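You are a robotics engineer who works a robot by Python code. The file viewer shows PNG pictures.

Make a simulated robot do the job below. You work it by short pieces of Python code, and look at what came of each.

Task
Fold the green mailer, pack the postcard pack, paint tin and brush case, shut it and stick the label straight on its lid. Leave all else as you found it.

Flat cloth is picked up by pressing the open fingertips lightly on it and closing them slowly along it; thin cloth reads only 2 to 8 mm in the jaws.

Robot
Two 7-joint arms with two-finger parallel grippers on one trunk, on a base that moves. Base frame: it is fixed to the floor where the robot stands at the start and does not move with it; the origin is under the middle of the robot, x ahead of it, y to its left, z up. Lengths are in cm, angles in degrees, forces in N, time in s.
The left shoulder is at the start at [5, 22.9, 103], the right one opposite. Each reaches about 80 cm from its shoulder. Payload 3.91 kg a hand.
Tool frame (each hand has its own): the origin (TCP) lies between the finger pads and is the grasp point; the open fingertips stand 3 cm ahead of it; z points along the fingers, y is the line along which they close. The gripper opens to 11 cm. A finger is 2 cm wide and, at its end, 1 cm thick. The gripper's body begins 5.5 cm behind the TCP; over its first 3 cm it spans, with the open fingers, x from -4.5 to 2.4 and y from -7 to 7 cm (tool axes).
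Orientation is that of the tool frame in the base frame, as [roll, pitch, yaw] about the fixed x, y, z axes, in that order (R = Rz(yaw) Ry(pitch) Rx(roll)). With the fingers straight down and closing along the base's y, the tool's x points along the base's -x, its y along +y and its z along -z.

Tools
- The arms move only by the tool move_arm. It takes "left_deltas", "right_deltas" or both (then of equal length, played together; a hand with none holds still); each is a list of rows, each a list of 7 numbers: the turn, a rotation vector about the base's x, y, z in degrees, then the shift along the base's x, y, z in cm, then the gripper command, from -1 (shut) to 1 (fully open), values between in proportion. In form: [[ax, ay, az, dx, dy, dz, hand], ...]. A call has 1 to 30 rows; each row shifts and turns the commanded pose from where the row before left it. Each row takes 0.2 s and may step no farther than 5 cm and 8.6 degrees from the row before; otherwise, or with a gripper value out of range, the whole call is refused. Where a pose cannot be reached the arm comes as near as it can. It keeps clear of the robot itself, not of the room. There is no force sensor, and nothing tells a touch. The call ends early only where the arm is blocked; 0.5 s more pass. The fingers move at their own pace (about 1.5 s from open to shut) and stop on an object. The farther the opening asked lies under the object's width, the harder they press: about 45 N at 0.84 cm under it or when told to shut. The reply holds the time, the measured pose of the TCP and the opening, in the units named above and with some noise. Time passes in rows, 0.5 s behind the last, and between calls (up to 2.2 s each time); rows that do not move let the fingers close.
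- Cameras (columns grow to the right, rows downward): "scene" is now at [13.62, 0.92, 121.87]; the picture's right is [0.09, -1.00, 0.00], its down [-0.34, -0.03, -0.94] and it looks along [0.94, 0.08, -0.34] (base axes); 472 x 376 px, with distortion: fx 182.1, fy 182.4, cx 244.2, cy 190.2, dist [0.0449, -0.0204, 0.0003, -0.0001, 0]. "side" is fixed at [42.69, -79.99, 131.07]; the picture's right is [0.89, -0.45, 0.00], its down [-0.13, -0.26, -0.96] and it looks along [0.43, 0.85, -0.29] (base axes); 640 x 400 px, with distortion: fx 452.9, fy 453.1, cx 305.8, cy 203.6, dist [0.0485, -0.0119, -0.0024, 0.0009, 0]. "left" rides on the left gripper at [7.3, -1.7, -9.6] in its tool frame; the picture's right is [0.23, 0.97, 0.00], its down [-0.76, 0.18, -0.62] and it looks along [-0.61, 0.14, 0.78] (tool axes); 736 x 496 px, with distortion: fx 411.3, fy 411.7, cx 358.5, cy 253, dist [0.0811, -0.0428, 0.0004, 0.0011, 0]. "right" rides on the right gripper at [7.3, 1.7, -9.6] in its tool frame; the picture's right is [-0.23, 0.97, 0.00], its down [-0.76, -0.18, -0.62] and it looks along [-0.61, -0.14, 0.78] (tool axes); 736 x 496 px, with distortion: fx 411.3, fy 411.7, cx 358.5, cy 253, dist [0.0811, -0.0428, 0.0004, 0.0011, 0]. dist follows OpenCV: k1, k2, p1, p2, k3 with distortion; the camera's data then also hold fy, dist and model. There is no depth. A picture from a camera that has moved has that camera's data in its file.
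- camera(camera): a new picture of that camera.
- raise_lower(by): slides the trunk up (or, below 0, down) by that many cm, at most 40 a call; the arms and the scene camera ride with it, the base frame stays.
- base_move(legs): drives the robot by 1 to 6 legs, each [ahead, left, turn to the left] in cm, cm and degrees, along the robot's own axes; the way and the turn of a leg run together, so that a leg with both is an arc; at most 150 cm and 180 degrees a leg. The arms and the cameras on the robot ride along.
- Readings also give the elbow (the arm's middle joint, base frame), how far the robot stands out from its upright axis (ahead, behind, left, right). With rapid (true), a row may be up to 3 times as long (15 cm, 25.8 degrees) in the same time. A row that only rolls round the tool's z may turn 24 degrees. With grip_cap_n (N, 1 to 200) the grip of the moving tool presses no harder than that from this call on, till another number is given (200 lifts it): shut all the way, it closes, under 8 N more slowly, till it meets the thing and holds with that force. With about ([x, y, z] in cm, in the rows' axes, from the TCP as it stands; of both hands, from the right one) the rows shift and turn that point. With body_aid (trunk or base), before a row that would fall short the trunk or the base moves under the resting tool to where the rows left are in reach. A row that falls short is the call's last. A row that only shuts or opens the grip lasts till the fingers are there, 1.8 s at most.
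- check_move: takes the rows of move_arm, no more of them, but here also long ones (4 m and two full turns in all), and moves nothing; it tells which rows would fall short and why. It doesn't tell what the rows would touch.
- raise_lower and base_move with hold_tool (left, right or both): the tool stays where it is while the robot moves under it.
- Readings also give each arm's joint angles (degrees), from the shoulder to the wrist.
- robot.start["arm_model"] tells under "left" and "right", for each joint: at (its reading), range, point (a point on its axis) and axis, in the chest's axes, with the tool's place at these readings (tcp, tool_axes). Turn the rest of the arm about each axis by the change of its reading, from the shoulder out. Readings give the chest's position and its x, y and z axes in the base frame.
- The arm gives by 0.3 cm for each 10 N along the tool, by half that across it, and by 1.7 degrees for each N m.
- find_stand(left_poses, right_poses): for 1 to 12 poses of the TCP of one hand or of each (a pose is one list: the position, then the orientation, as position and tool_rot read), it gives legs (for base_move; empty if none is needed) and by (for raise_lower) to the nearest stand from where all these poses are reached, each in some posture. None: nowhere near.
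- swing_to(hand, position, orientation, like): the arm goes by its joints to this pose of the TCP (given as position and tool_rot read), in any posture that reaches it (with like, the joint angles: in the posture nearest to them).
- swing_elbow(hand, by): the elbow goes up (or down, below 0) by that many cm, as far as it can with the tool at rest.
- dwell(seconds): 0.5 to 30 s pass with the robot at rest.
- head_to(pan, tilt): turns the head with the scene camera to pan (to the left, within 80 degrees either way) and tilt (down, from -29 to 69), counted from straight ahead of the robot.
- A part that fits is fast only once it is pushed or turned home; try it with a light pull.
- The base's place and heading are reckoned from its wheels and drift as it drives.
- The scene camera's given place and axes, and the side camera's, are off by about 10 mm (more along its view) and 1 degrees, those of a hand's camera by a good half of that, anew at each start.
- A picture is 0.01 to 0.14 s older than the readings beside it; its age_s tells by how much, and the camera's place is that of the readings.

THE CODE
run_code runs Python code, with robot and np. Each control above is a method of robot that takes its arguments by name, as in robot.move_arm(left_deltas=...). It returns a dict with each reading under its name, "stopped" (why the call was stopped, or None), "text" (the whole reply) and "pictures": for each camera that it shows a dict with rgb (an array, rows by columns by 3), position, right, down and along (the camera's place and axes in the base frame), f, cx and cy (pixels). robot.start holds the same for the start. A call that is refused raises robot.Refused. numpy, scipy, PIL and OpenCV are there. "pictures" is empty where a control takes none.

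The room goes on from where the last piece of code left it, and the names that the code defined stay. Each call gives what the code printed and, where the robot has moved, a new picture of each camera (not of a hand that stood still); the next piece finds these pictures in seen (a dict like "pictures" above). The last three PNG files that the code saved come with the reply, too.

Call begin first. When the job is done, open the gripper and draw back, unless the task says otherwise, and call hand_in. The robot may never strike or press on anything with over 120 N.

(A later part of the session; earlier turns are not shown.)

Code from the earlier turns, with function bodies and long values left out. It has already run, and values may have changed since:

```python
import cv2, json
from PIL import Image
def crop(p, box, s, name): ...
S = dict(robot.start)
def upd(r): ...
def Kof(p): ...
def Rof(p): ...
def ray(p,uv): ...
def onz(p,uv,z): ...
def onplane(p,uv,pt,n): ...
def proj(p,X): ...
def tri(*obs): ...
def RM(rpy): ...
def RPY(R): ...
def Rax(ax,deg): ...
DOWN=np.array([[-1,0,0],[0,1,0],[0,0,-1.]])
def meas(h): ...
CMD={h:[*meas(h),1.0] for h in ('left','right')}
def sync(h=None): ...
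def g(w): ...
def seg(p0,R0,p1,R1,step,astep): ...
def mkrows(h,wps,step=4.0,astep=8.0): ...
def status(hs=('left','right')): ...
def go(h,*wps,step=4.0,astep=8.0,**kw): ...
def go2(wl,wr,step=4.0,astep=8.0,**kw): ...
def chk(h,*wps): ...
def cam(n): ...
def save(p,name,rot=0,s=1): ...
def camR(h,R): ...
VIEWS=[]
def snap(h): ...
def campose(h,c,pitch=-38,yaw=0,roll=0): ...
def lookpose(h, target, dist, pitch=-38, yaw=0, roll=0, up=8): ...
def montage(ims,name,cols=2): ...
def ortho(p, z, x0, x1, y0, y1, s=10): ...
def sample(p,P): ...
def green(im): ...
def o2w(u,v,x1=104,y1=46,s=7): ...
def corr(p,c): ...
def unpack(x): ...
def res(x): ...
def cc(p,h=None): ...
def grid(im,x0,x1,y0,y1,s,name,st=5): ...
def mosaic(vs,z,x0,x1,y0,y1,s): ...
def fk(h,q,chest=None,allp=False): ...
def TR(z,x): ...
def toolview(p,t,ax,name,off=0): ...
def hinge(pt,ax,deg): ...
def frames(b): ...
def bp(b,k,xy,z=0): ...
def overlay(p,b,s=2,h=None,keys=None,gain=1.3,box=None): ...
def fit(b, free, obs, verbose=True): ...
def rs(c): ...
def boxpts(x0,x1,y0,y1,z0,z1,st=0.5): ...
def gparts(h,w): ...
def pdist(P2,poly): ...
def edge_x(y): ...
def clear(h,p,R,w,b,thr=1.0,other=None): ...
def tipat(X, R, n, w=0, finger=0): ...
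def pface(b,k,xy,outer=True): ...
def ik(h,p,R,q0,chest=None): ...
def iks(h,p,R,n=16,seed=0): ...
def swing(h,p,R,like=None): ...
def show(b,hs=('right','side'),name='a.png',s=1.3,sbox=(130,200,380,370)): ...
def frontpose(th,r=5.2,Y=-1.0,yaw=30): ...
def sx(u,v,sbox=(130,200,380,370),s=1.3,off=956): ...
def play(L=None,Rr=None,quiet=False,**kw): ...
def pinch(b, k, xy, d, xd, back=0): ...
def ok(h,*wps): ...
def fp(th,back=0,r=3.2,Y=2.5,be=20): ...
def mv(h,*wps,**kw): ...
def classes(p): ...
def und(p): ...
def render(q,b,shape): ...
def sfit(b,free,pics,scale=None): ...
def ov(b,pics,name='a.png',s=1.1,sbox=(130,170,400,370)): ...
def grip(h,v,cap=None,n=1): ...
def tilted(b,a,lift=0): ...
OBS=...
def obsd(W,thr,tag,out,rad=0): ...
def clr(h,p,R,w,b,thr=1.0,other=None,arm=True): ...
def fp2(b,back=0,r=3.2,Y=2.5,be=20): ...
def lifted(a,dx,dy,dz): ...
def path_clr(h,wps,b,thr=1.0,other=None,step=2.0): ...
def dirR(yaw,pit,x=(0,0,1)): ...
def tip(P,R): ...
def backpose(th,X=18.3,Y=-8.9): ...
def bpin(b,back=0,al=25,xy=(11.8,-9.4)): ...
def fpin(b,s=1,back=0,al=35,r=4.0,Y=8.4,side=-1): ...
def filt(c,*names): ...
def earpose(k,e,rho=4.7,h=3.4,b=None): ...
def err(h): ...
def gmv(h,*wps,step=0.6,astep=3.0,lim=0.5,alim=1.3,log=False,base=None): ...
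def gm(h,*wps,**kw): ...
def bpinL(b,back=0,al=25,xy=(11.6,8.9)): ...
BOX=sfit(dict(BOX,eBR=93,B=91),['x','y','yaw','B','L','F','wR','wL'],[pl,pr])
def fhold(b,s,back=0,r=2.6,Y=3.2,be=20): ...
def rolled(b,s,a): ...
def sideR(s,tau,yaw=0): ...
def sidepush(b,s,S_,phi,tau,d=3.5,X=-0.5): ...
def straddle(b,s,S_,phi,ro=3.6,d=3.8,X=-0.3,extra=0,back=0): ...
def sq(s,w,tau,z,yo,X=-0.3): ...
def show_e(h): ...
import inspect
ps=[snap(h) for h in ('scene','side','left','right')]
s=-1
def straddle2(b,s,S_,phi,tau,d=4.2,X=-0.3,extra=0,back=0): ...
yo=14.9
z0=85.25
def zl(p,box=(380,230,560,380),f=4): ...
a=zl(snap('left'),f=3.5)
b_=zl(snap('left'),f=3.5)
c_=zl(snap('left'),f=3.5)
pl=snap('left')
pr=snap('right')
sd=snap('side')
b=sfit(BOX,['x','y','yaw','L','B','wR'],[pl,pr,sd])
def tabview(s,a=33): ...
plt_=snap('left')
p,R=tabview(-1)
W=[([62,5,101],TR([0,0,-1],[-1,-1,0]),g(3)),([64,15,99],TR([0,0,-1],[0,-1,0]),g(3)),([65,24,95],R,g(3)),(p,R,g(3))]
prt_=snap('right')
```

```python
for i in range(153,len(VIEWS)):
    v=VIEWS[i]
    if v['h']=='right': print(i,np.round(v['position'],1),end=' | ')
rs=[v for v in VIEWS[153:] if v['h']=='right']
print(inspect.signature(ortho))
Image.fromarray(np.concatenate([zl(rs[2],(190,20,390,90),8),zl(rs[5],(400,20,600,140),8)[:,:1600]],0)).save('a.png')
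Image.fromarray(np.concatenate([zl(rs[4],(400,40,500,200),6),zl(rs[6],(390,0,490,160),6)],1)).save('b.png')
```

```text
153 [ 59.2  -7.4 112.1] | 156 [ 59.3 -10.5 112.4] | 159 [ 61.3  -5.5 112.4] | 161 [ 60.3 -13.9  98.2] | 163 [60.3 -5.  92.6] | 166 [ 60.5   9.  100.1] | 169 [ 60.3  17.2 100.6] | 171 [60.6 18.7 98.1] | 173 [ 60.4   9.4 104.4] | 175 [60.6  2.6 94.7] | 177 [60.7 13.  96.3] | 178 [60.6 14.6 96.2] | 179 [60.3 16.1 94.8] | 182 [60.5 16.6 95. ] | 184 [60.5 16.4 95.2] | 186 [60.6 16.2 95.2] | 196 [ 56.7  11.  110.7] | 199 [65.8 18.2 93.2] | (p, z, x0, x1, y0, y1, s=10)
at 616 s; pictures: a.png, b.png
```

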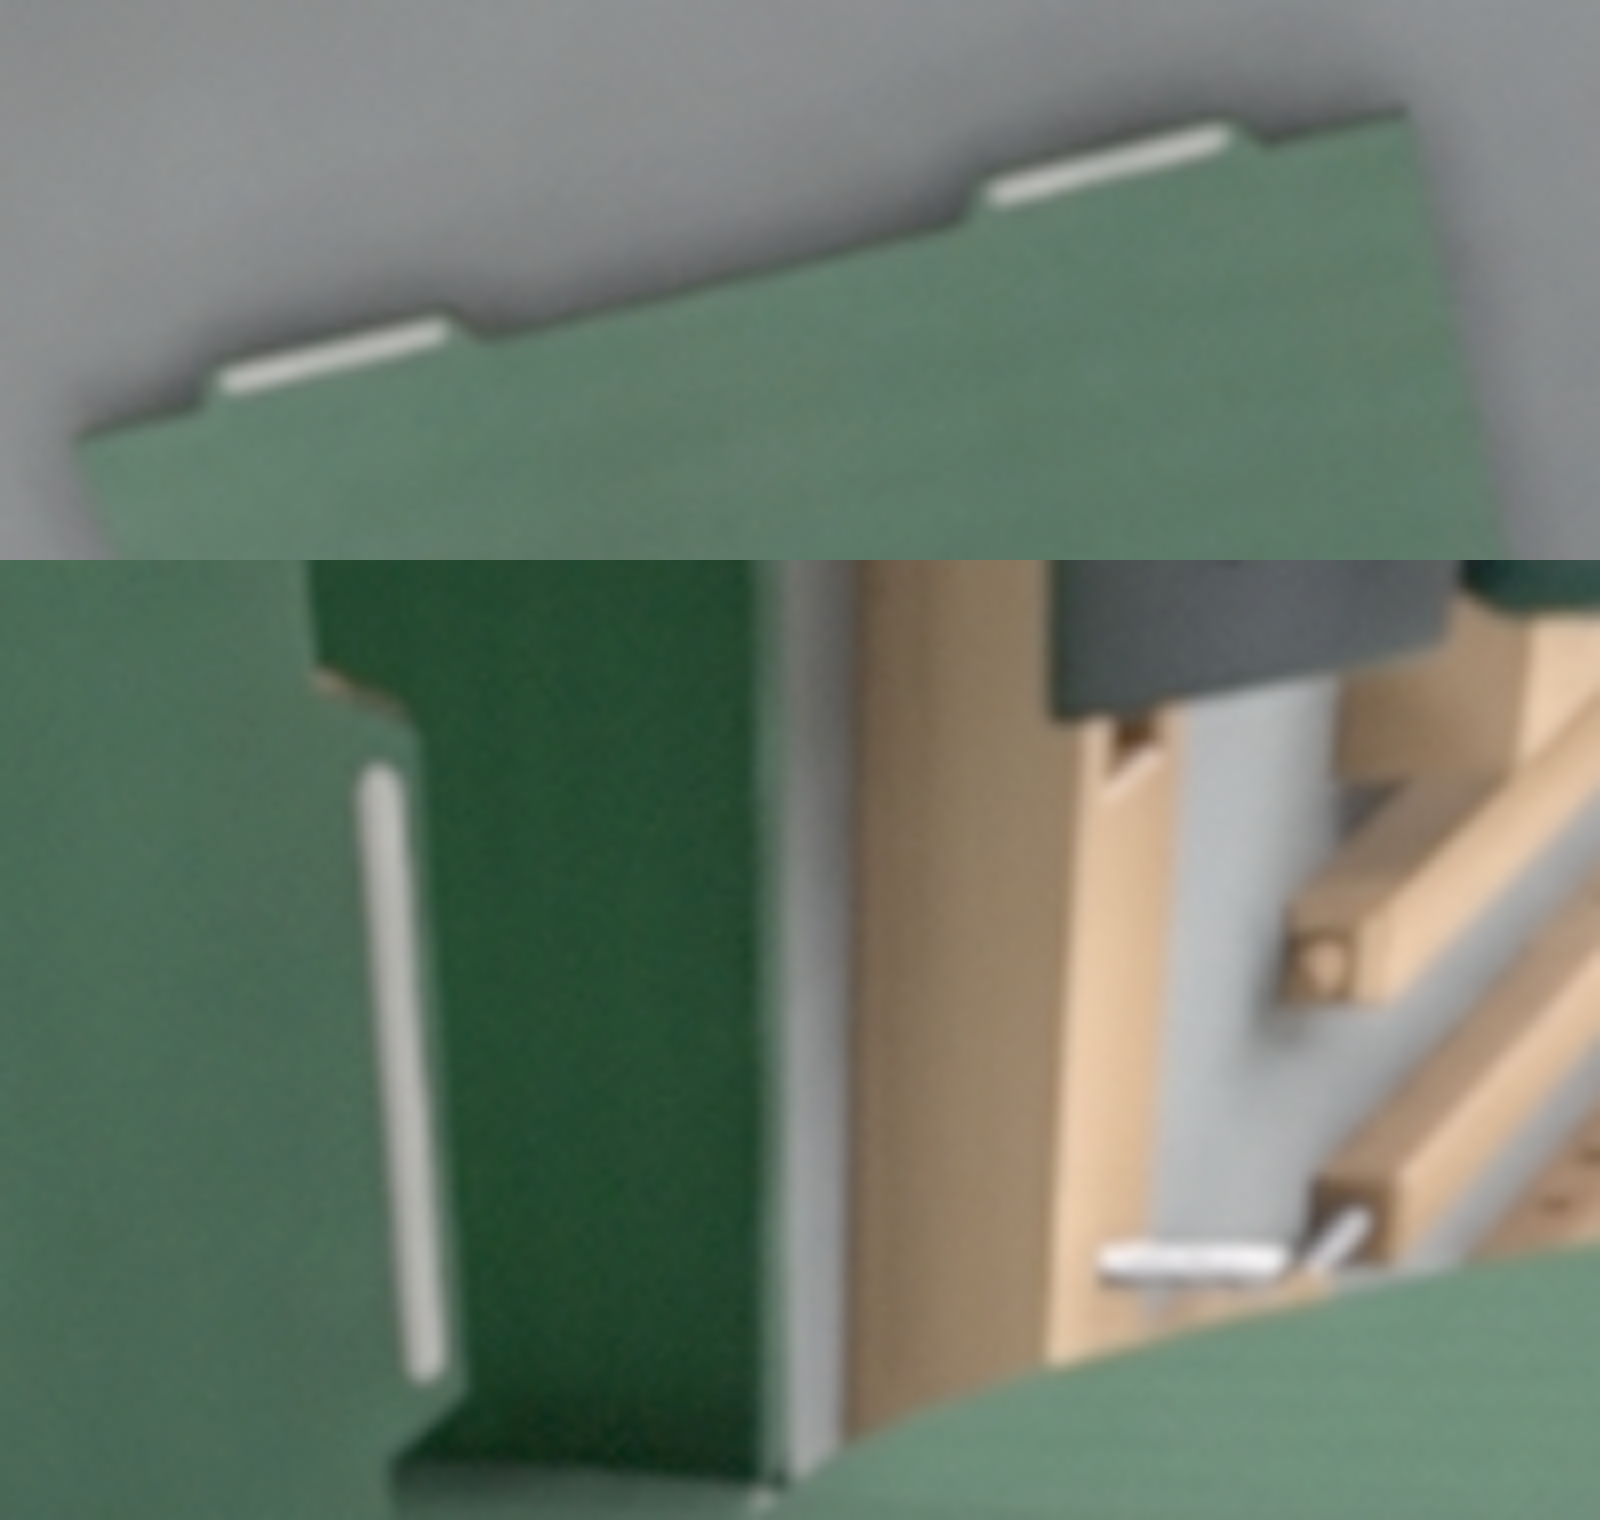

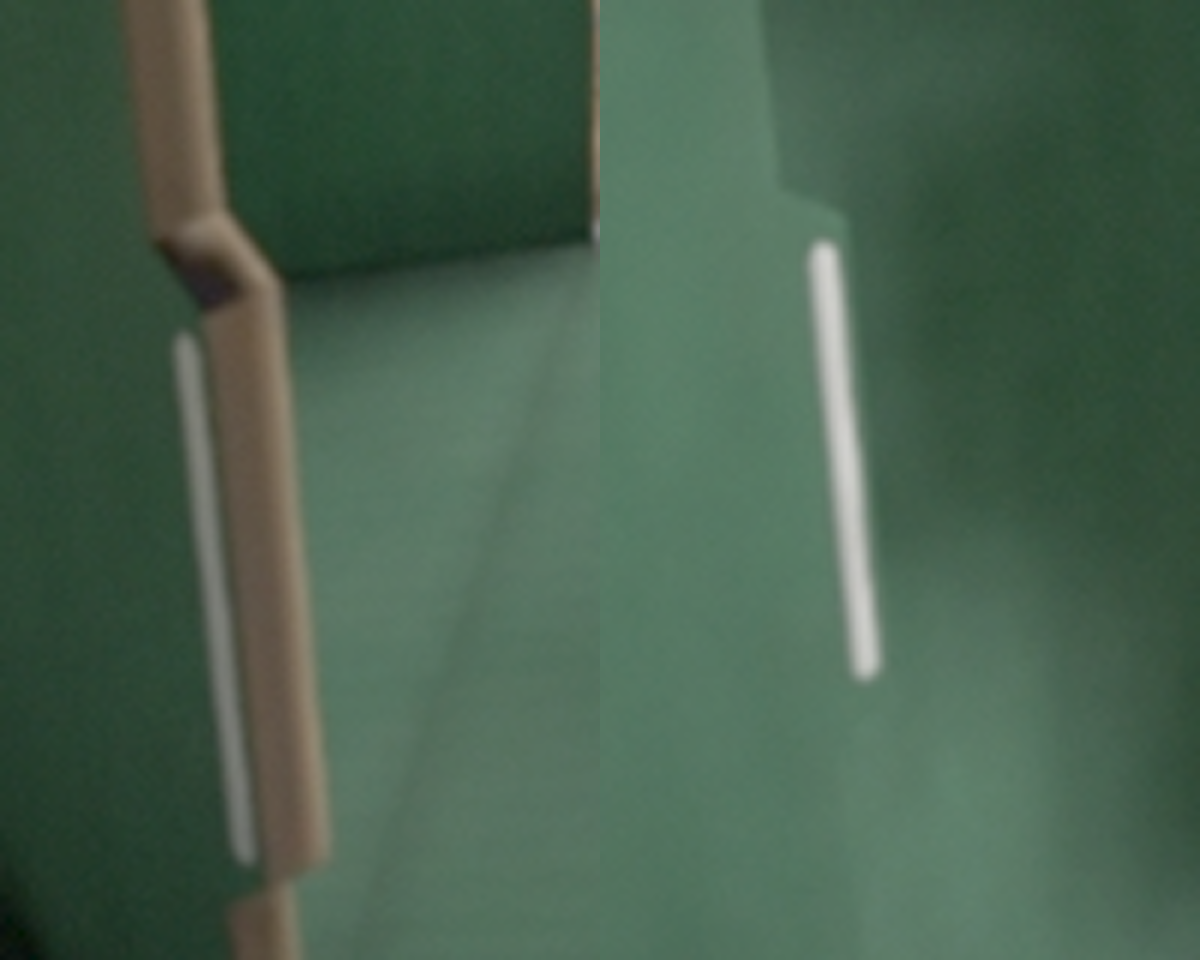

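```python
p,R=tabview(-1); mv('right',(p+[-.3,-2,0],R))
def pressR(s,a=6): a=np.radians(a); return TR([0,-s*np.sin(a),-np.cos(a)],[0,s,0])
Rl=pressR(1); top=np.array([BOX['x']-1.0,BOX['y']+9.6,87.65])
pp=top-Rl[:,2]*3
W=[([65,40,97],Rl,g(0)),(pp+[0,0,1.5],Rl,g(0))]
path_clr('left',W,BOX,1.5,other=(*meas('right'),3))
mv('left',*W,grip_cap_n=20)
a0=snap('right'); ims=[zl(a0,(200,80,520,190),4)]
for dz in (1.0,.6,.3,0,-.25,-.5):
    go('left',(pp+[0,0,dz],Rl)); e=err('left'); print(dz,e)
    if e[0][2]>0.55: break
a1=snap('right'); ims.append(zl(a1,(200,80,520,190),4))
go('left',(pp+[0,0,1.5],Rl)); a2=snap('right'); ims.append(zl(a2,(200,80,520,190),4))
Image.fromarray(np.concatenate(ims,0)).save('a.png')
```

```text
right pos [67.14 27.52 89.43] rpy [-179.9   33.1  -90.1] w 3.02 err [ 0.1  -0.31  0.13] [ 0.1  -0.08 -0.15] J [89.9, 26.8, -112.4, 111.8, 84.0, -36.2, -4.9] elb [63.68, -10.67, 116.22]
left {'hands': (4.1, 1), 'body:T': (0.67, 1), 'f+:SL': (1.45, 1), 'f+:tL': (1.44, 1), 'f+:iL': (1.48, 1), 'f-:SL': (1.45, 1), 'f-:tL': (1.44, 1), 'f-:iL': (1.48, 1), 'body:L': (0.88, 1), 'body:wL': (0.94, 1)}
left pos [67.78 35.24 92.09] rpy [-179.8    5.9   90. ] w 0.02 err [ 0.24 -0.31 -0.04] [ 0.1   0.2  -0.02] J [85.1, 40.3, -96.0, 117.8, 83.7, -78.0, -12.4] elb [59.57, 66.0, 114.6]
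left pos [67.76 35.43 91.67] rpy [-180.     5.9   89.9] w 0.02 err [ 0.22 -0.12  0.04] [ 0.1 -0.  -0.1] J [84.6, 40.2, -96.3, 117.7, 83.0, -77.6, -12.3] elb [59.41, 66.23, 114.37]
1.0 (array([ 0.22, -0.12,  0.04]), array([ 0.1, -0. , -0.1]))
left pos [67.85 35.31 91.25] rpy [-180.     5.9   89.9] w 0.02 err [ 0.31 -0.24  0.02] [ 0.1 -0.  -0.1] J [84.1, 40.2, -96.6, 117.5, 82.4, -77.2, -12.3] elb [59.79, 65.84, 114.1]
0.6 (array([ 0.31, -0.24,  0.02]), array([ 0.1, -0. , -0.1]))
left pos [67.65 35.51 90.87] rpy [180.    5.9  89.9] w 0.02 err [ 0.11 -0.04 -0.06] [ 0.1 -0.  -0.1] J [83.8, 40.3, -96.8, 117.5, 82.0, -76.9, -12.4] elb [59.71, 65.91, 114.35]
0.3 (array([ 0.11, -0.04, -0.06]), array([ 0.1, -0. , -0.1]))
left pos [67.66 35.44 90.74] rpy [179.9   5.9  89.9] w 0.02 err [ 0.12 -0.11  0.11] [ 0.1  -0.1  -0.09] J [83.4, 40.2, -97.0, 117.4, 81.5, -76.7, -12.4] elb [59.75, 66.19, 113.66]
0 (array([ 0.12, -0.11,  0.11]), array([ 0.1 , -0.1 , -0.09]))
left pos [67.77 35.45 90.6 ] rpy [179.9   5.9  90. ] w 0.02 err [ 0.23 -0.1   0.22] [ 0.1  -0.1   0.01] J [83.3, 40.2, -97.1, 117.5, 81.2, -76.6, -12.3] elb [59.58, 65.86, 113.95]
-0.25 (array([ 0.23, -0.1 ,  0.22]), array([ 0.1 , -0.1 ,  0.01]))
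left pos [67.77 35.46 90.59] rpy [179.9   5.9  89.8] w 0.02 err [ 0.23 -0.09  0.46] [ 0.1  -0.1  -0.19] J [83.2, 40.2, -97.1, 117.4, 81.2, -76.5, -12.4] elb [59.58, 65.86, 113.95]
-0.5 (array([ 0.23, -0.09,  0.46]), array([ 0.1 , -0.1 , -0.19]))
left pos [67.52 35.48 92.3 ] rpy [-180.     5.8   89.9] w 0.02 err [-0.02 -0.07  0.17] [ 0.2 -0.  -0.1] J [85.2, 40.7, -96.4, 118.5, 83.4, -77.7, -12.0] elb [59.38, 66.2, 114.77]
at 621 s; pictures: scene, right, left, side, a.png
```

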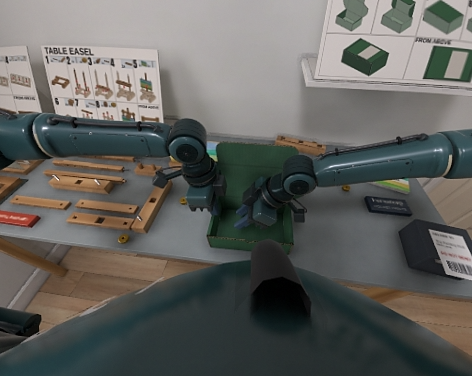

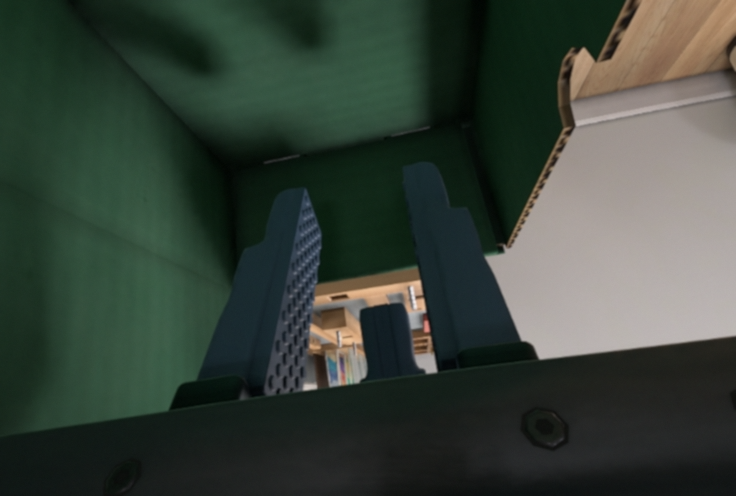

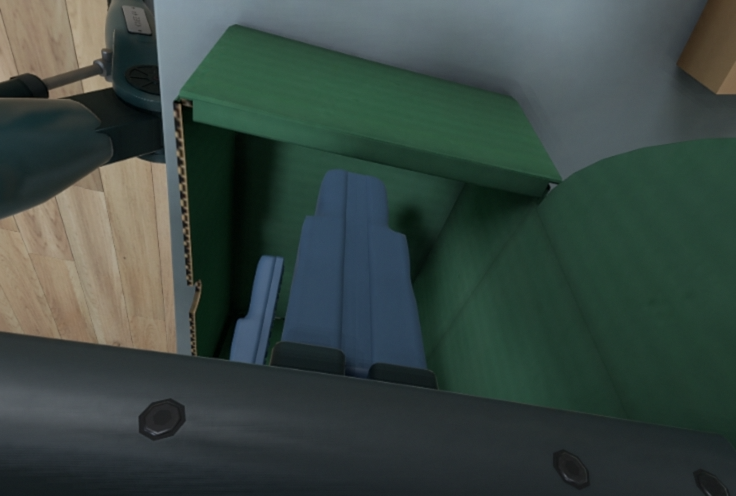

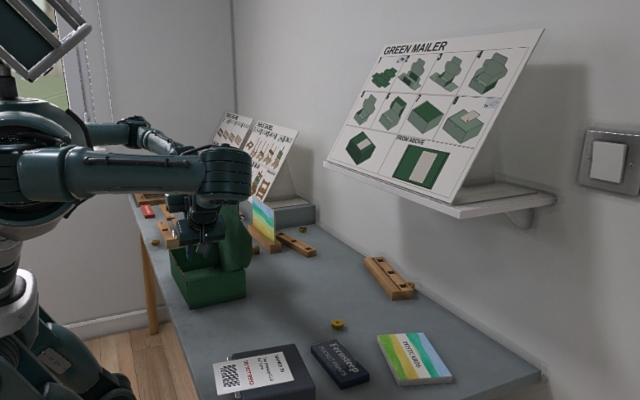

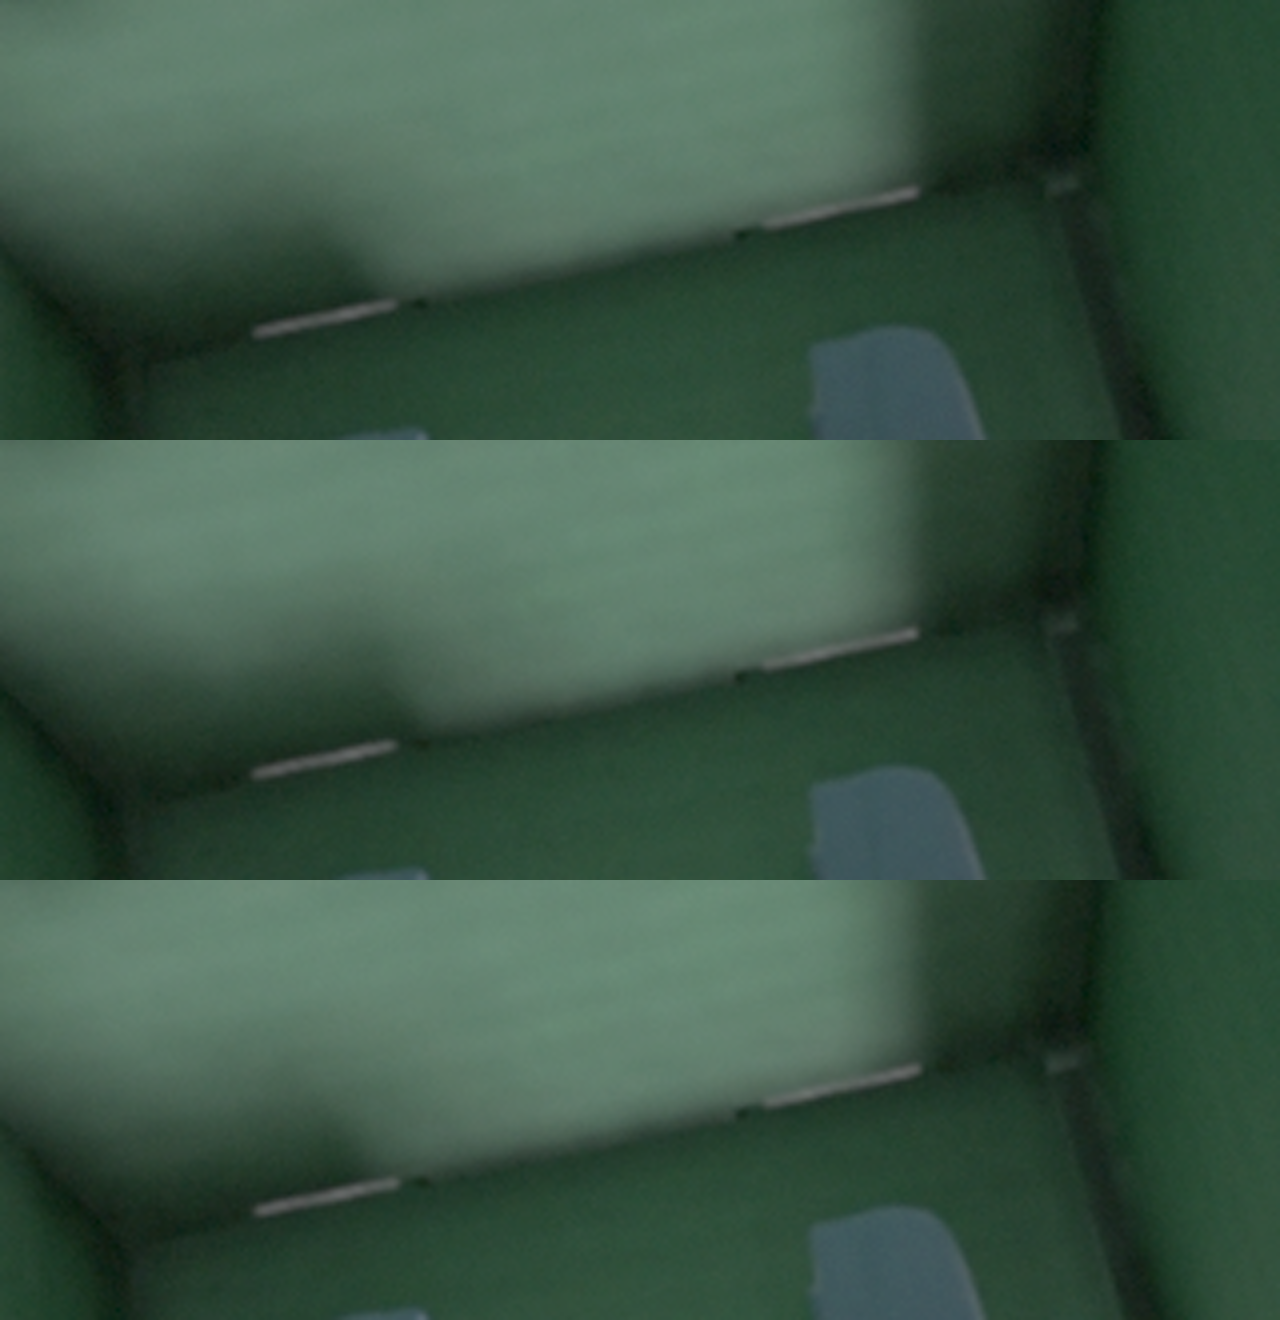

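```python
mv('left',([65,40,97],Rl,g(0)),([61,46,102],Rl,g(0)))
p,R=tabview(-1)
mv('right',([65,24,95],R,g(3)),([63,12,100],TR([0,0,-1],[0,-1,0]),g(3)),([62,0,101],TR([0,0,-1],[-1,-1,0]),g(6)),([66,-8,100],DOWN,g(11)))
for tp,yaw in (([78,-17,97],0),([88,-20,93],-10)):
    R=Rax('z',yaw)@DOWN
    print(tp,ok('right',(tp,R)),clr('right',np.array(tp,float),R,11,BOX,3), iks('right',tp,R,6)[:1])
```

```text
left pos [ 61.    45.94 101.99] rpy [179.7   6.   90. ] w 0.02 err [ 0.   -0.06 -0.01] [ 0.   -0.3   0.03] J [95.3, 67.2, -86.8, 136.4, 99.1, -88.3, -20.8] elb [48.48, 75.13, 118.64]
right pos [66.17 -7.97 99.88] rpy [-180.     0.   179.9] w 10.98 err [ 0.17  0.03 -0.12] [-0.   0.  -0.1] J [121.6, 75.7, -121.3, 123.0, 95.9, -85.4, 45.5] elb [43.44, -28.13, 121.07]
[78, -17, 97] True {} [(15, array([  63.,   63.,  -55.,   88.,   78., -100.,   20.]), array([ 49., -25., 111.]))]
[88, -20, 93] True {'body:shelf': 0.0, 'arm:shelf': 0.0} [(35, array([  91.,   45., -105.,   48.,  100.,  -80.,   12.]), array([ 58., -19., 117.]))]
at 627 s; pictures: scene, right, left, side
```

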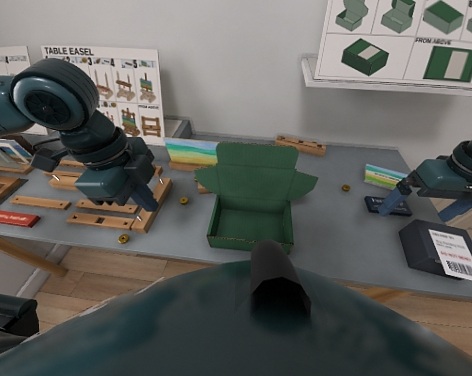

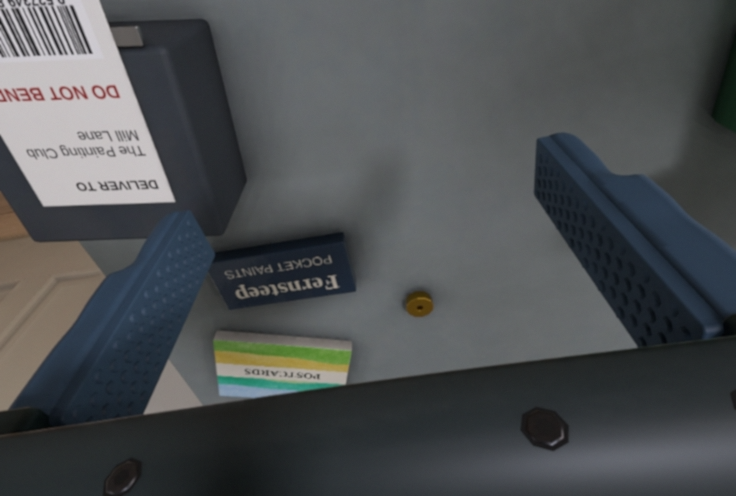

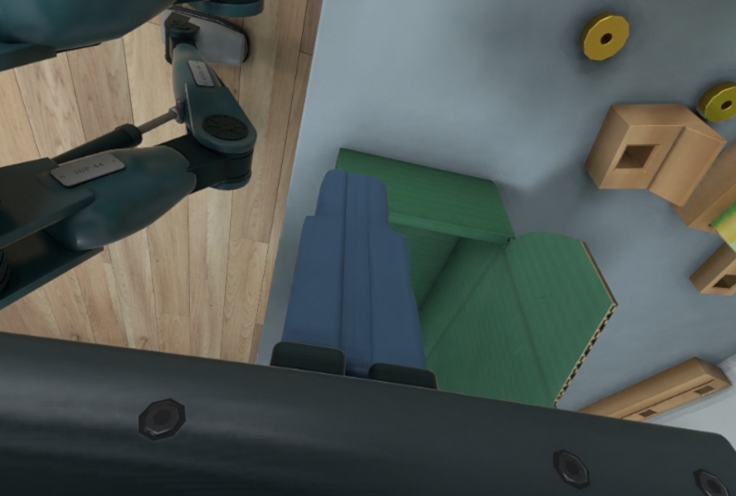

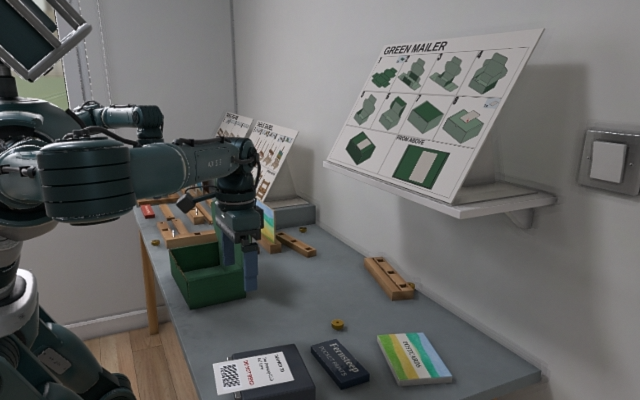

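```python
Ws=[campose('right',[78,-12,107],pitch=52,yaw=0) , campose('right',[86,-20,105],pitch=52,yaw=0)]
print(campose('right',[78,-12,107])[1].round(2), camR('right',campose('right',[78,-12,107])[1])[:,2])
for p,R in Ws: print(p,camR('right',R)[:,2].round(2),R[:,2].round(2),clr('right',p,R,11,BOX,3),ok('right',(p,R)))
```

```text
[[ 0.77  0.18  0.62]
 [ 0.22 -0.97  0.  ]
 [ 0.6   0.14 -0.79]] [-0.01  0.   -1.  ]
right hand would fall short: row 1 (row 1: joint 3, 6, 7 at its end (1 is at the shoulder); short by 0.8 cm and 16.0 degrees; another posture of the arm reaches the last pose; with body_aid the robot looks for a place from which the rows are in reach)
[ 65.82 -11.99 107.  ] [-1.    0.    0.01] [-0.79  0.   -0.62] {'ik': np.float64(14.1)} False
right hand would fall short: row 1 (row 1: joint 3, 6 at its end (1 is at the shoulder); short by 2.8 cm and 31.0 degrees; another posture of the arm reaches the last pose; with body_aid the robot looks for a place from which the rows are in reach)
[ 73.82 -19.99 105.  ] [-1.    0.    0.01] [-0.79  0.   -0.62] {'body:shelf': 0.0, 'arm:shelf': 1.6, 'ik': np.float64(8.9)} False
at 627 s; pictures: scene, side
```

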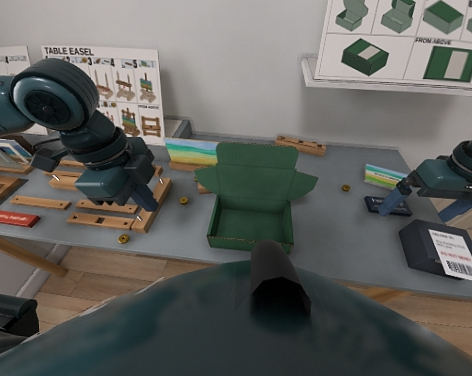

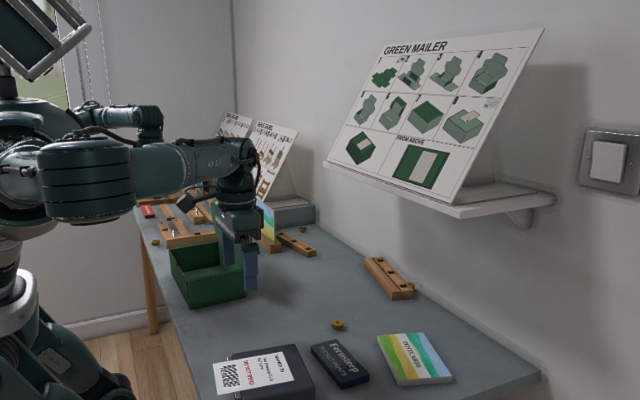

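```python
v0=snap('right')
W=[([76,-14,97],DOWN)]; path_clr('right',W,BOX,2.5); mv('right',*W); v1=snap('right')
R=Rax('y',-14)@DOWN; W=[([86,-22,93],R)]; print(R[:,2]); path_clr('right',W,BOX,2.5)
print(ok('right',*W))
Image.fromarray(np.concatenate([ortho(cc(VIEWS[3]),81.8,74,106,-34,-4,22),ortho(cc(v1),81.8,74,106,-34,-4,22)],1)).save('a.png')
```

```text
right {}
right pos [ 76.26 -14.06  96.99] rpy [ 180.    -0.1 -180. ] w 10.98 err [ 0.26 -0.06 -0.01] [0.  0.1 0. ] J [113.0, 64.7, -122.2, 95.0, 98.8, -78.1, 26.8] elb [49.13, -25.5, 122.01]
[ 0.24  0.   -0.97]
right {}
True
at 629 s; pictures: scene, right, side, a.png
```

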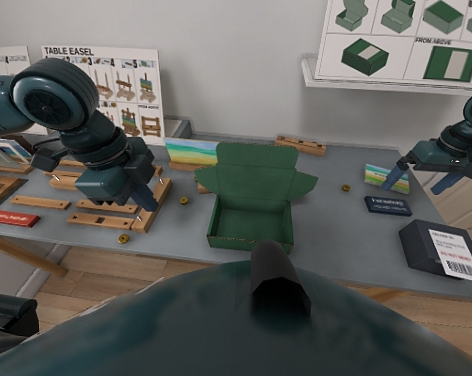

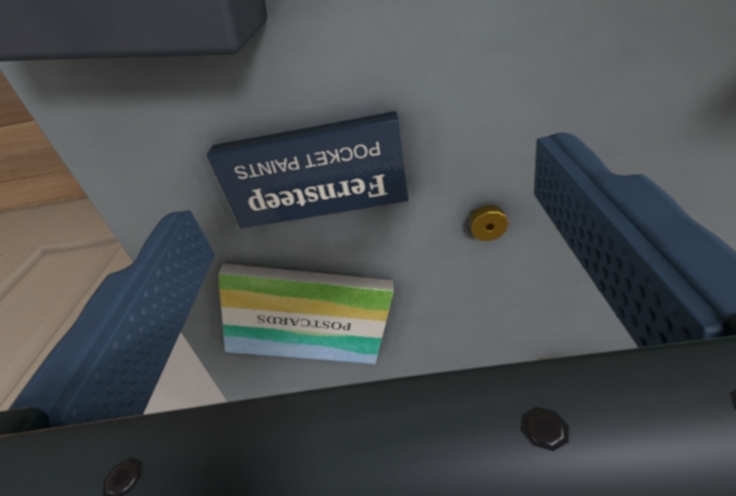

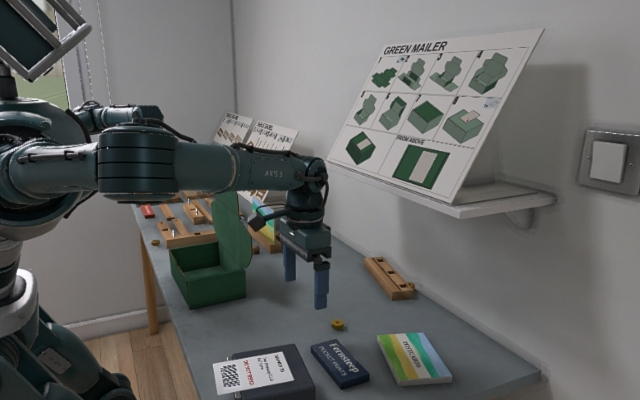

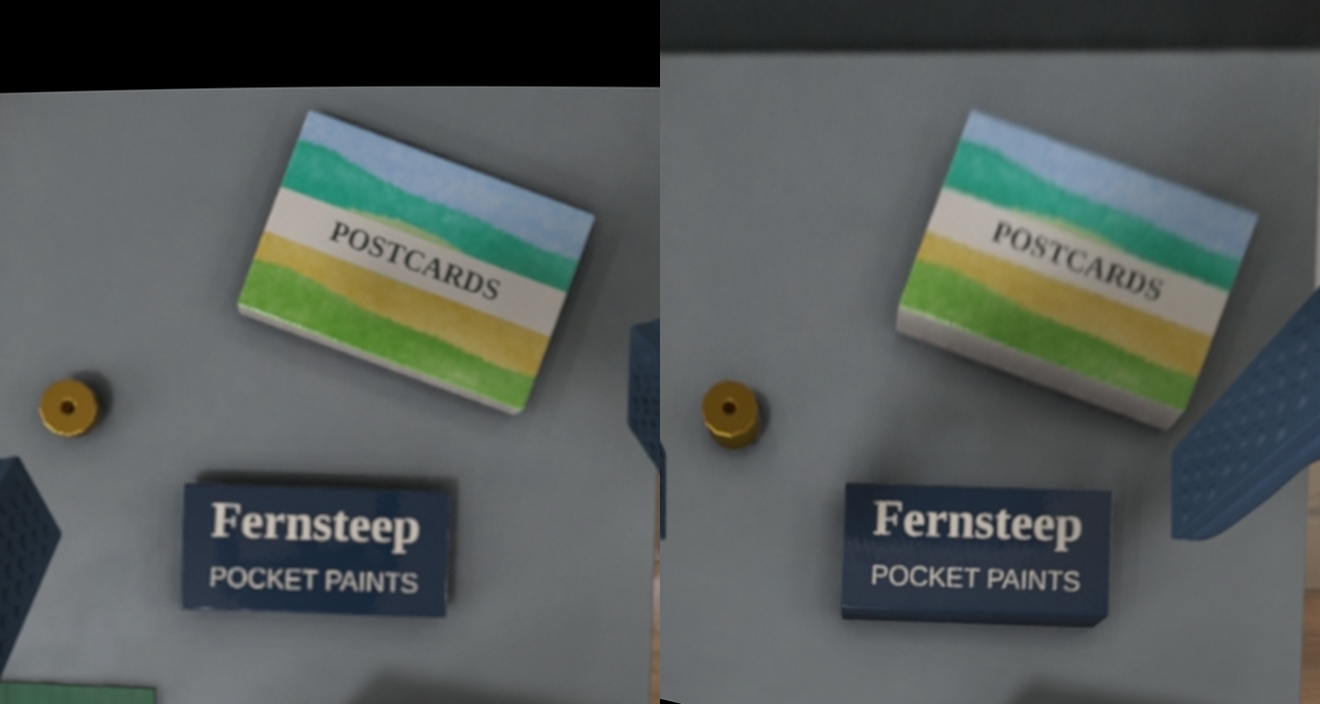

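```python
print(S['stands out'],S['robot x, y, heading'],S['trunk travel left (down, up)'])
PACK=dict(c=np.array([94.18,-23.02]),yaw=-20.5,w=9.5,l=13.85); TIN=dict(c=np.array([81.08,-18.42]),yaw=-1.6,w=5.65,l=12.1)
def gR(yaw,a,s=-1):  # closing along x (turned by yaw), camera and wrist toward s*y
    a=np.radians(a); return Rax('z',yaw)@TR([0,-s*np.sin(a),-np.cos(a)],[0,s,0])
def gp(c,R,ztip=80.55):
    # TCP so that the lower edge of the fingertips is at ztip and the pad's lowest cm is over c
    low=min((R@[x,0,3])[2] for x in(-1.05,1.05)); p=np.r_[c,0]-R[:,2]*2.2; p[2]=ztip-low; return p
for a in (0,12,20):
    R=gR(-20.5,a); p=gp(PACK['c'],R); R2=gR(0,a); p2=gp([68.5,24.6],R2,80.9)
    r=robot.find_stand(right_poses=[[*map(float,p),*map(float,RPY(R))],[*map(float,p+[0,0,3]),*map(float,RPY(R))],[*map(float,p2),*map(float,RPY(R2))],[*map(float,p2+[0,0,9]),*map(float,RPY(R2))]])
    print(a,p.round(1),r['text'])
```

```text
[50.8, 29.5, 56.5, 56.9] [30.02, 24.48, 0.2] [-39.0, 11.3]
0 [ 94.2 -23.   83.6] legs: [[7.5, -15.0, 0.0], [0.0, 0.0, 15.0]]
by: 0.0
12 [ 94.  -23.4  83.7] legs: [[7.5, -15.0, 0.0], [0.0, 0.0, 15.0]]
by: 0.0
20 [ 93.9 -23.7  83.7] legs: [[7.5, -15.0, 0.0], [0.0, 0.0, 15.0]]
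by: 0.0
at 629 s; pictures: scene, side
```

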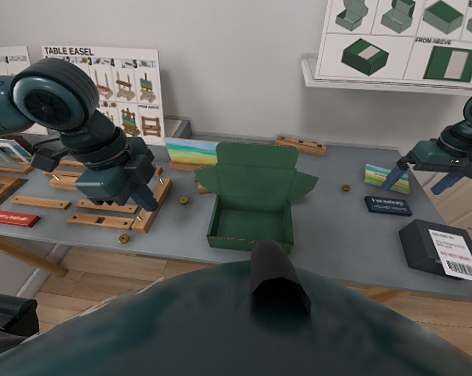

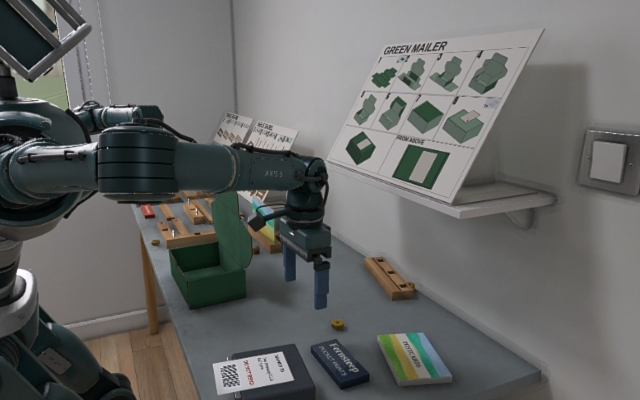

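```python
ch0=list(S['chest position']); q0=np.array([90,40,-100,90,90,-70,-20.])
def shelfd(W,rad): return np.linalg.norm(np.maximum(0,np.c_[92.5-W[:,0],W[:,1]-15.5,-32-W[:,1],109-W[:,2]]),axis=1).min()-rad
for bx,by,dz in ((30,4,0),(30,4,-6),(32,8,-4),(32,4,0),(30,-2,-4)):
    S['chest position']=[ch0[0]+bx-30,ch0[1]+by-24.5,ch0[2]+dz]
    for a in (12,20):
        R=gR(-20.5,a); p=gp(PACK['c'],R); R2=gR(0,a); p2=gp([68.5,24.6],R2,80.9); out=[]
        for pp,RR in ((p,R),(p+[0,0,3],R),(p2,R2),(p2+[0,0,9],R2)):
            q,e=ik('right',pp,RR,q0); pts=fk('right',q,allp=True)[2]
            out.append((q.round().astype(int).tolist(),round(e,1),round(shelfd(np.linspace(pts[3],pts[5],20),5.5),1)))
        print((bx,by,dz),a,out[0],out[1][1:],out[2][:2])
S['chest position']=ch0
```

```text
(30, 4, 0) 12 ([76, 23, -91, 29, 101, -70, -66], np.float64(0.0), np.float64(1.0)) (np.float64(0.0), np.float64(-1.8)) ([77, -15, -103, 66, 83, -65, -6], np.float64(0.0))
(30, 4, 0) 20 ([74, 27, -87, 32, 105, -68, -70], np.float64(0.0), np.float64(1.9)) (np.float64(0.0), np.float64(-1.0)) ([75, -10, -101, 73, 80, -58, -6], np.float64(0.0))
(30, 4, -6) 12 ([82, 27, -92, 39, 101, -75, -60], np.float64(0.0), np.float64(1.1)) (np.float64(0.0), np.float64(-1.8)) ([84, -14, -99, 71, 88, -69, -4], np.float64(0.0))
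(30, 4, -6) 20 ([80, 32, -88, 42, 105, -72, -63], np.float64(0.0), np.float64(2.0)) (np.float64(0.0), np.float64(-1.0)) ([82, -8, -98, 77, 85, -62, -3], np.float64(0.0))
(32, 8, -4) 12 ([80, 34, -93, 45, 101, -72, -62], np.float64(0.0), np.float64(1.0)) (np.float64(0.0), np.float64(-1.8)) ([82, -6, -101, 83, 83, -67, 2], np.float64(0.0))
(32, 8, -4) 20 ([77, 38, -88, 46, 106, -70, -66], np.float64(0.0), np.float64(2.0)) (np.float64(0.0), np.float64(-1.0)) ([80, -1, -99, 89, 79, -61, 2], np.float64(0.0))
(32, 4, 0) 12 ([76, 30, -94, 44, 100, -68, -59], np.float64(0.0), np.float64(0.9)) (np.float64(0.0), np.float64(-1.9)) ([77, -15, -103, 71, 81, -65, -2], np.float64(0.0))
(32, 4, 0) 20 ([74, 34, -89, 45, 104, -65, -63], np.float64(0.0), np.float64(1.9)) (np.float64(0.0), np.float64(-1.0)) ([75, -9, -102, 77, 77, -58, -1], np.float64(0.0))
(30, -2, -4) 12 ([81, 22, -93, 40, 99, -72, -53], np.float64(0.0), np.float64(1.1)) (np.float64(0.0), np.float64(-1.8)) ([72, -23, -90, 57, 74, -73, -9], np.float64(3.7))
(30, -2, -4) 20 ([78, 27, -89, 45, 103, -67, -56], np.float64(0.0), np.float64(2.0)) (np.float64(0.0), np.float64(-1.0)) ([79, -21, -99, 60, 86, -61, -9], np.float64(0.0))
at 629 s; pictures: none, as the robot has not moved
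```

```python
sc=ps[0]; sd=cc(ps[1])
Image.fromarray(np.concatenate([crop(sc,260,60,472,110,6) if False else cv2.resize(sc['rgb'][60:110,260:472],None,fx=6,fy=6,interpolation=cv2.INTER_CUBIC),cv2.resize(ps[1]['rgb'][150:240,315:527],None,fx=6,fy=6,interpolation=cv2.INTER_CUBIC)],0)).save('a.png')
```

```text
at 629 s; pictures: a.png
```

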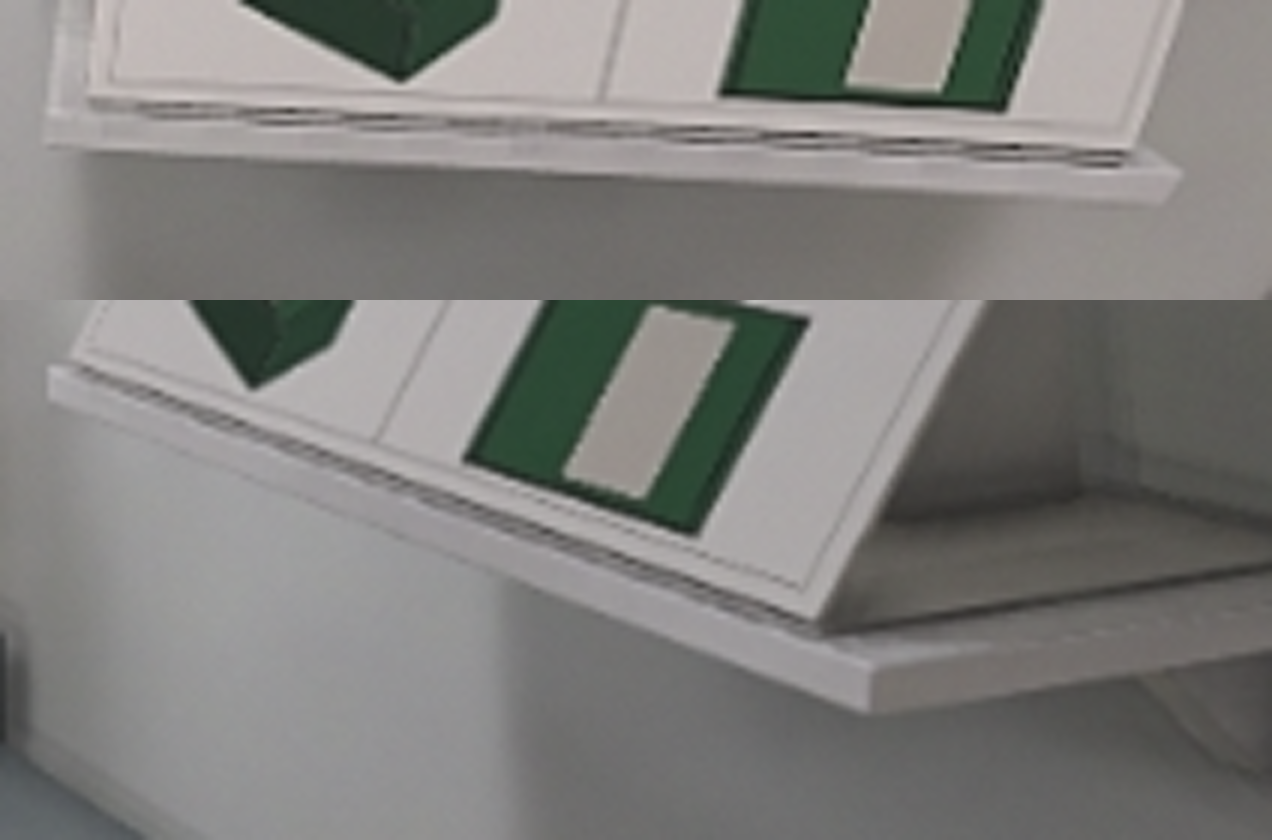

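```python
print(tri((sc,(260+46/6,60+145/6)),(sd,(315+49/6,150+98/6))))
print(tri((sc,(260+1162/6,60+205/6)),(sd,(315+870/6,150+413/6))))
print(tri((sc,(260+1182/6,60+176/6)),(sd,(315+870/6,150+368/6))))
```

```text
(array([ 95.32,  13.63, 110.95]), [0.02, 0.02])
(array([ 93.72, -32.28, 110.76]), [0.19, 0.19])
(array([ 93.7 , -32.15, 111.92]), [0.19, 0.19])
at 629 s; pictures: none, as the robot has not moved
```

```python
mv('right',([68,-6,103],TR([0,0,-1],[-1,-1,0]),g(11)))
mv('left',([59,60,107],TR([0,0,-1],[0,1,0]),g(3)))
status()
r=upd(robot.base_move(legs=[[1,-18.5,0]])); print(r['stopped'],S['robot x, y, heading'])
r=upd(robot.raise_lower(by=-5)); print(r['stopped']); sync(); status(); print(S['chest position'])
```

```text
right pos [ 68.07  -6.15 103.07] rpy [-179.9    0.1 -135. ] w 10.98 err [ 0.07 -0.15  0.07] [ 0.   -0.14 -0.  ] J [120.5, 69.8, -115.8, 119.4, 100.2, -87.6, 2.3] elb [46.22, -26.89, 123.06]
left pos [ 59.03  59.97 107.13] rpy [179.7   0.2  89.9] w 3.0 err [ 0.03 -0.03  0.13] [-0.2 -0.3 -0.1] J [99.2, 90.3, -79.2, 131.8, 103.4, -104.5, -47.1] elb [36.48, 78.22, 118.14]
left pos [ 59.03  59.97 107.13] rpy [179.7   0.2  89.9] w 3.0 err [ 0.03 -0.03  0.13] [-0.2 -0.3 -0.1] J [99.2, 90.3, -79.2, 131.8, 103.4, -104.5, -47.1] elb [36.48, 78.22, 118.14]
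right pos [ 68.07  -6.17 103.04] rpy [-180.    0. -135.] w 10.98 err [ 0.07 -0.17  0.04] [ 0. -0. -0.] J [120.4, 69.7, -115.8, 119.3, 100.2, -87.7, 2.4] elb [46.22, -26.89, 123.06]
None [30.87, 6.1, 0.4]
None
left pos [ 60.02  41.81 102.11] rpy [179.6   0.   89.9] w 3.0 err [0. 0. 0.] [0. 0. 0.] J [98.9, 90.1, -78.8, 131.9, 103.5, -104.6, -46.9] elb [37.84, 60.23, 112.71]
right pos [ 69.13 -24.45  97.96] rpy [-180.     0.1 -135.1] w 10.98 err [0. 0. 0.] [0. 0. 0.] J [120.5, 69.8, -115.9, 119.4, 100.2, -87.6, 2.4] elb [47.57, -45.05, 117.99]
[31.01, 6.22, 112.34]
at 635 s; pictures: scene, right, left, side
```

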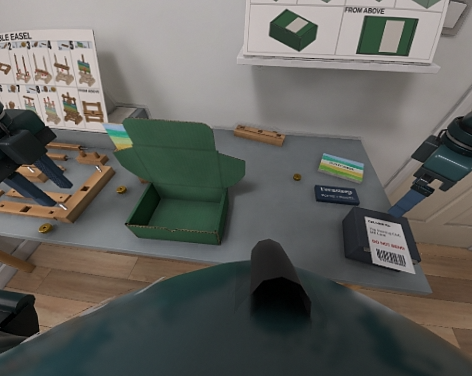

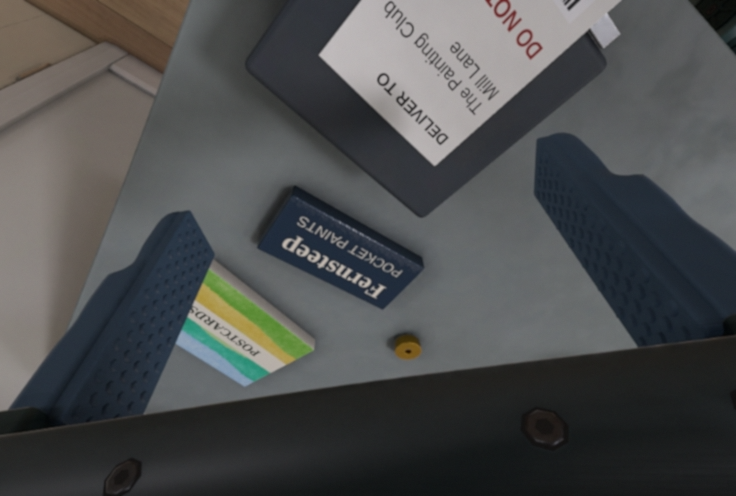

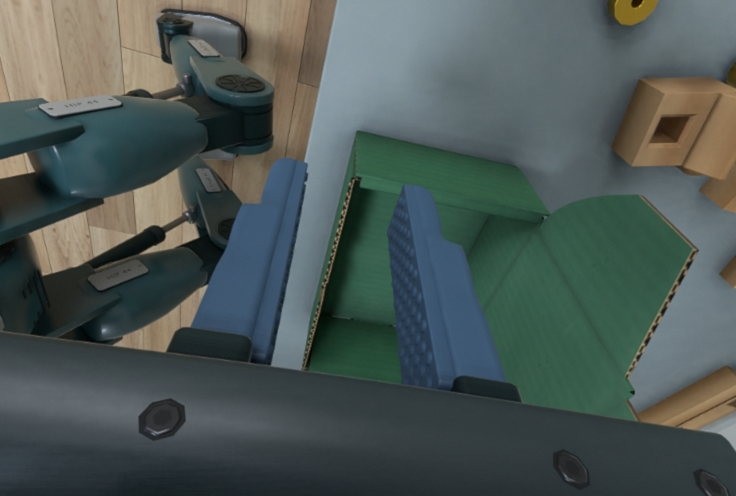

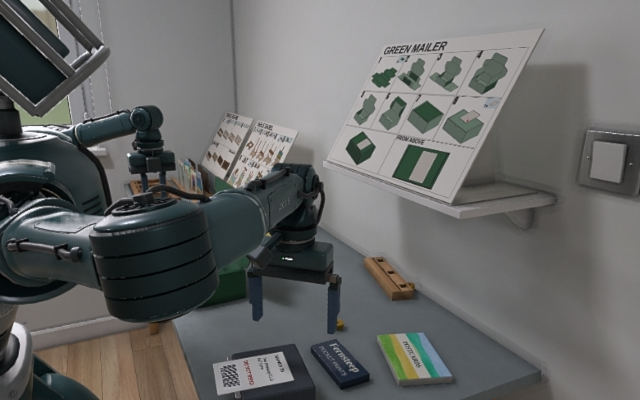

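```python
def obsd(W,thr,tag,out,rad=0):
    for k,(x0,x1,y0,y1,z1) in OBS.items():
        d=np.linalg.norm(np.maximum(0,np.c_[x0-W[:,0],W[:,0]-x1,y0-W[:,1],W[:,1]-y1,W[:,2]-z1]),axis=1).min()-rad
        if d<thr: out[tag+':'+k]=round(float(d),2)
    d=np.linalg.norm(np.maximum(0,np.c_[93.3-W[:,0],W[:,1]-14.5,-32.8-W[:,1],110.2-W[:,2]]),axis=1).min()-rad
    if d<thr+1: out[tag+':shelf']=round(float(d),2)
Rp=gR(-20.5,22); pg=gp(PACK['c'],Rp); print(pg)
W=[([77,-24,95],gR(-30,12)),([82,-25,90.5],Rp),([87,-24.5,87.5],Rp)]
W2=[(pg+[0,0,2.0],Rp),(pg,Rp)]
path_clr('right',W+W2,BOX,2.5); print(ok('right',*W,*W2))
mv('right',*W); v2=snap('right')
Image.fromarray(ortho(cc(v2),81.8,74,106,-34,-4,22)).save('a.png')
```

```text
[ 93.89 -23.79  83.72]
right {'f+:disp': (2.36, 1), 'f+:tin': (1.14, 3), 'f-:cards': (0.0, 4), 'body:shelf': (0.9, 3), 'f+:cards': (0.0, 4), 'f+:table': (0.45, 4), 'f-:table': (0.45, 4), 'arm:shelf': (2.62, 3)}
True
right pos [ 87.29 -24.31  87.48] rpy [ 179.9   21.7 -110.4] w 10.98 err [ 0.29  0.19 -0.02] [-0.25  0.19  0.14] J [94.3, 51.5, -110.3, 74.1, 116.0, -61.1, -55.4] elb [56.89, -39.73, 113.17]
at 637 s; pictures: scene, right, side, a.png
```

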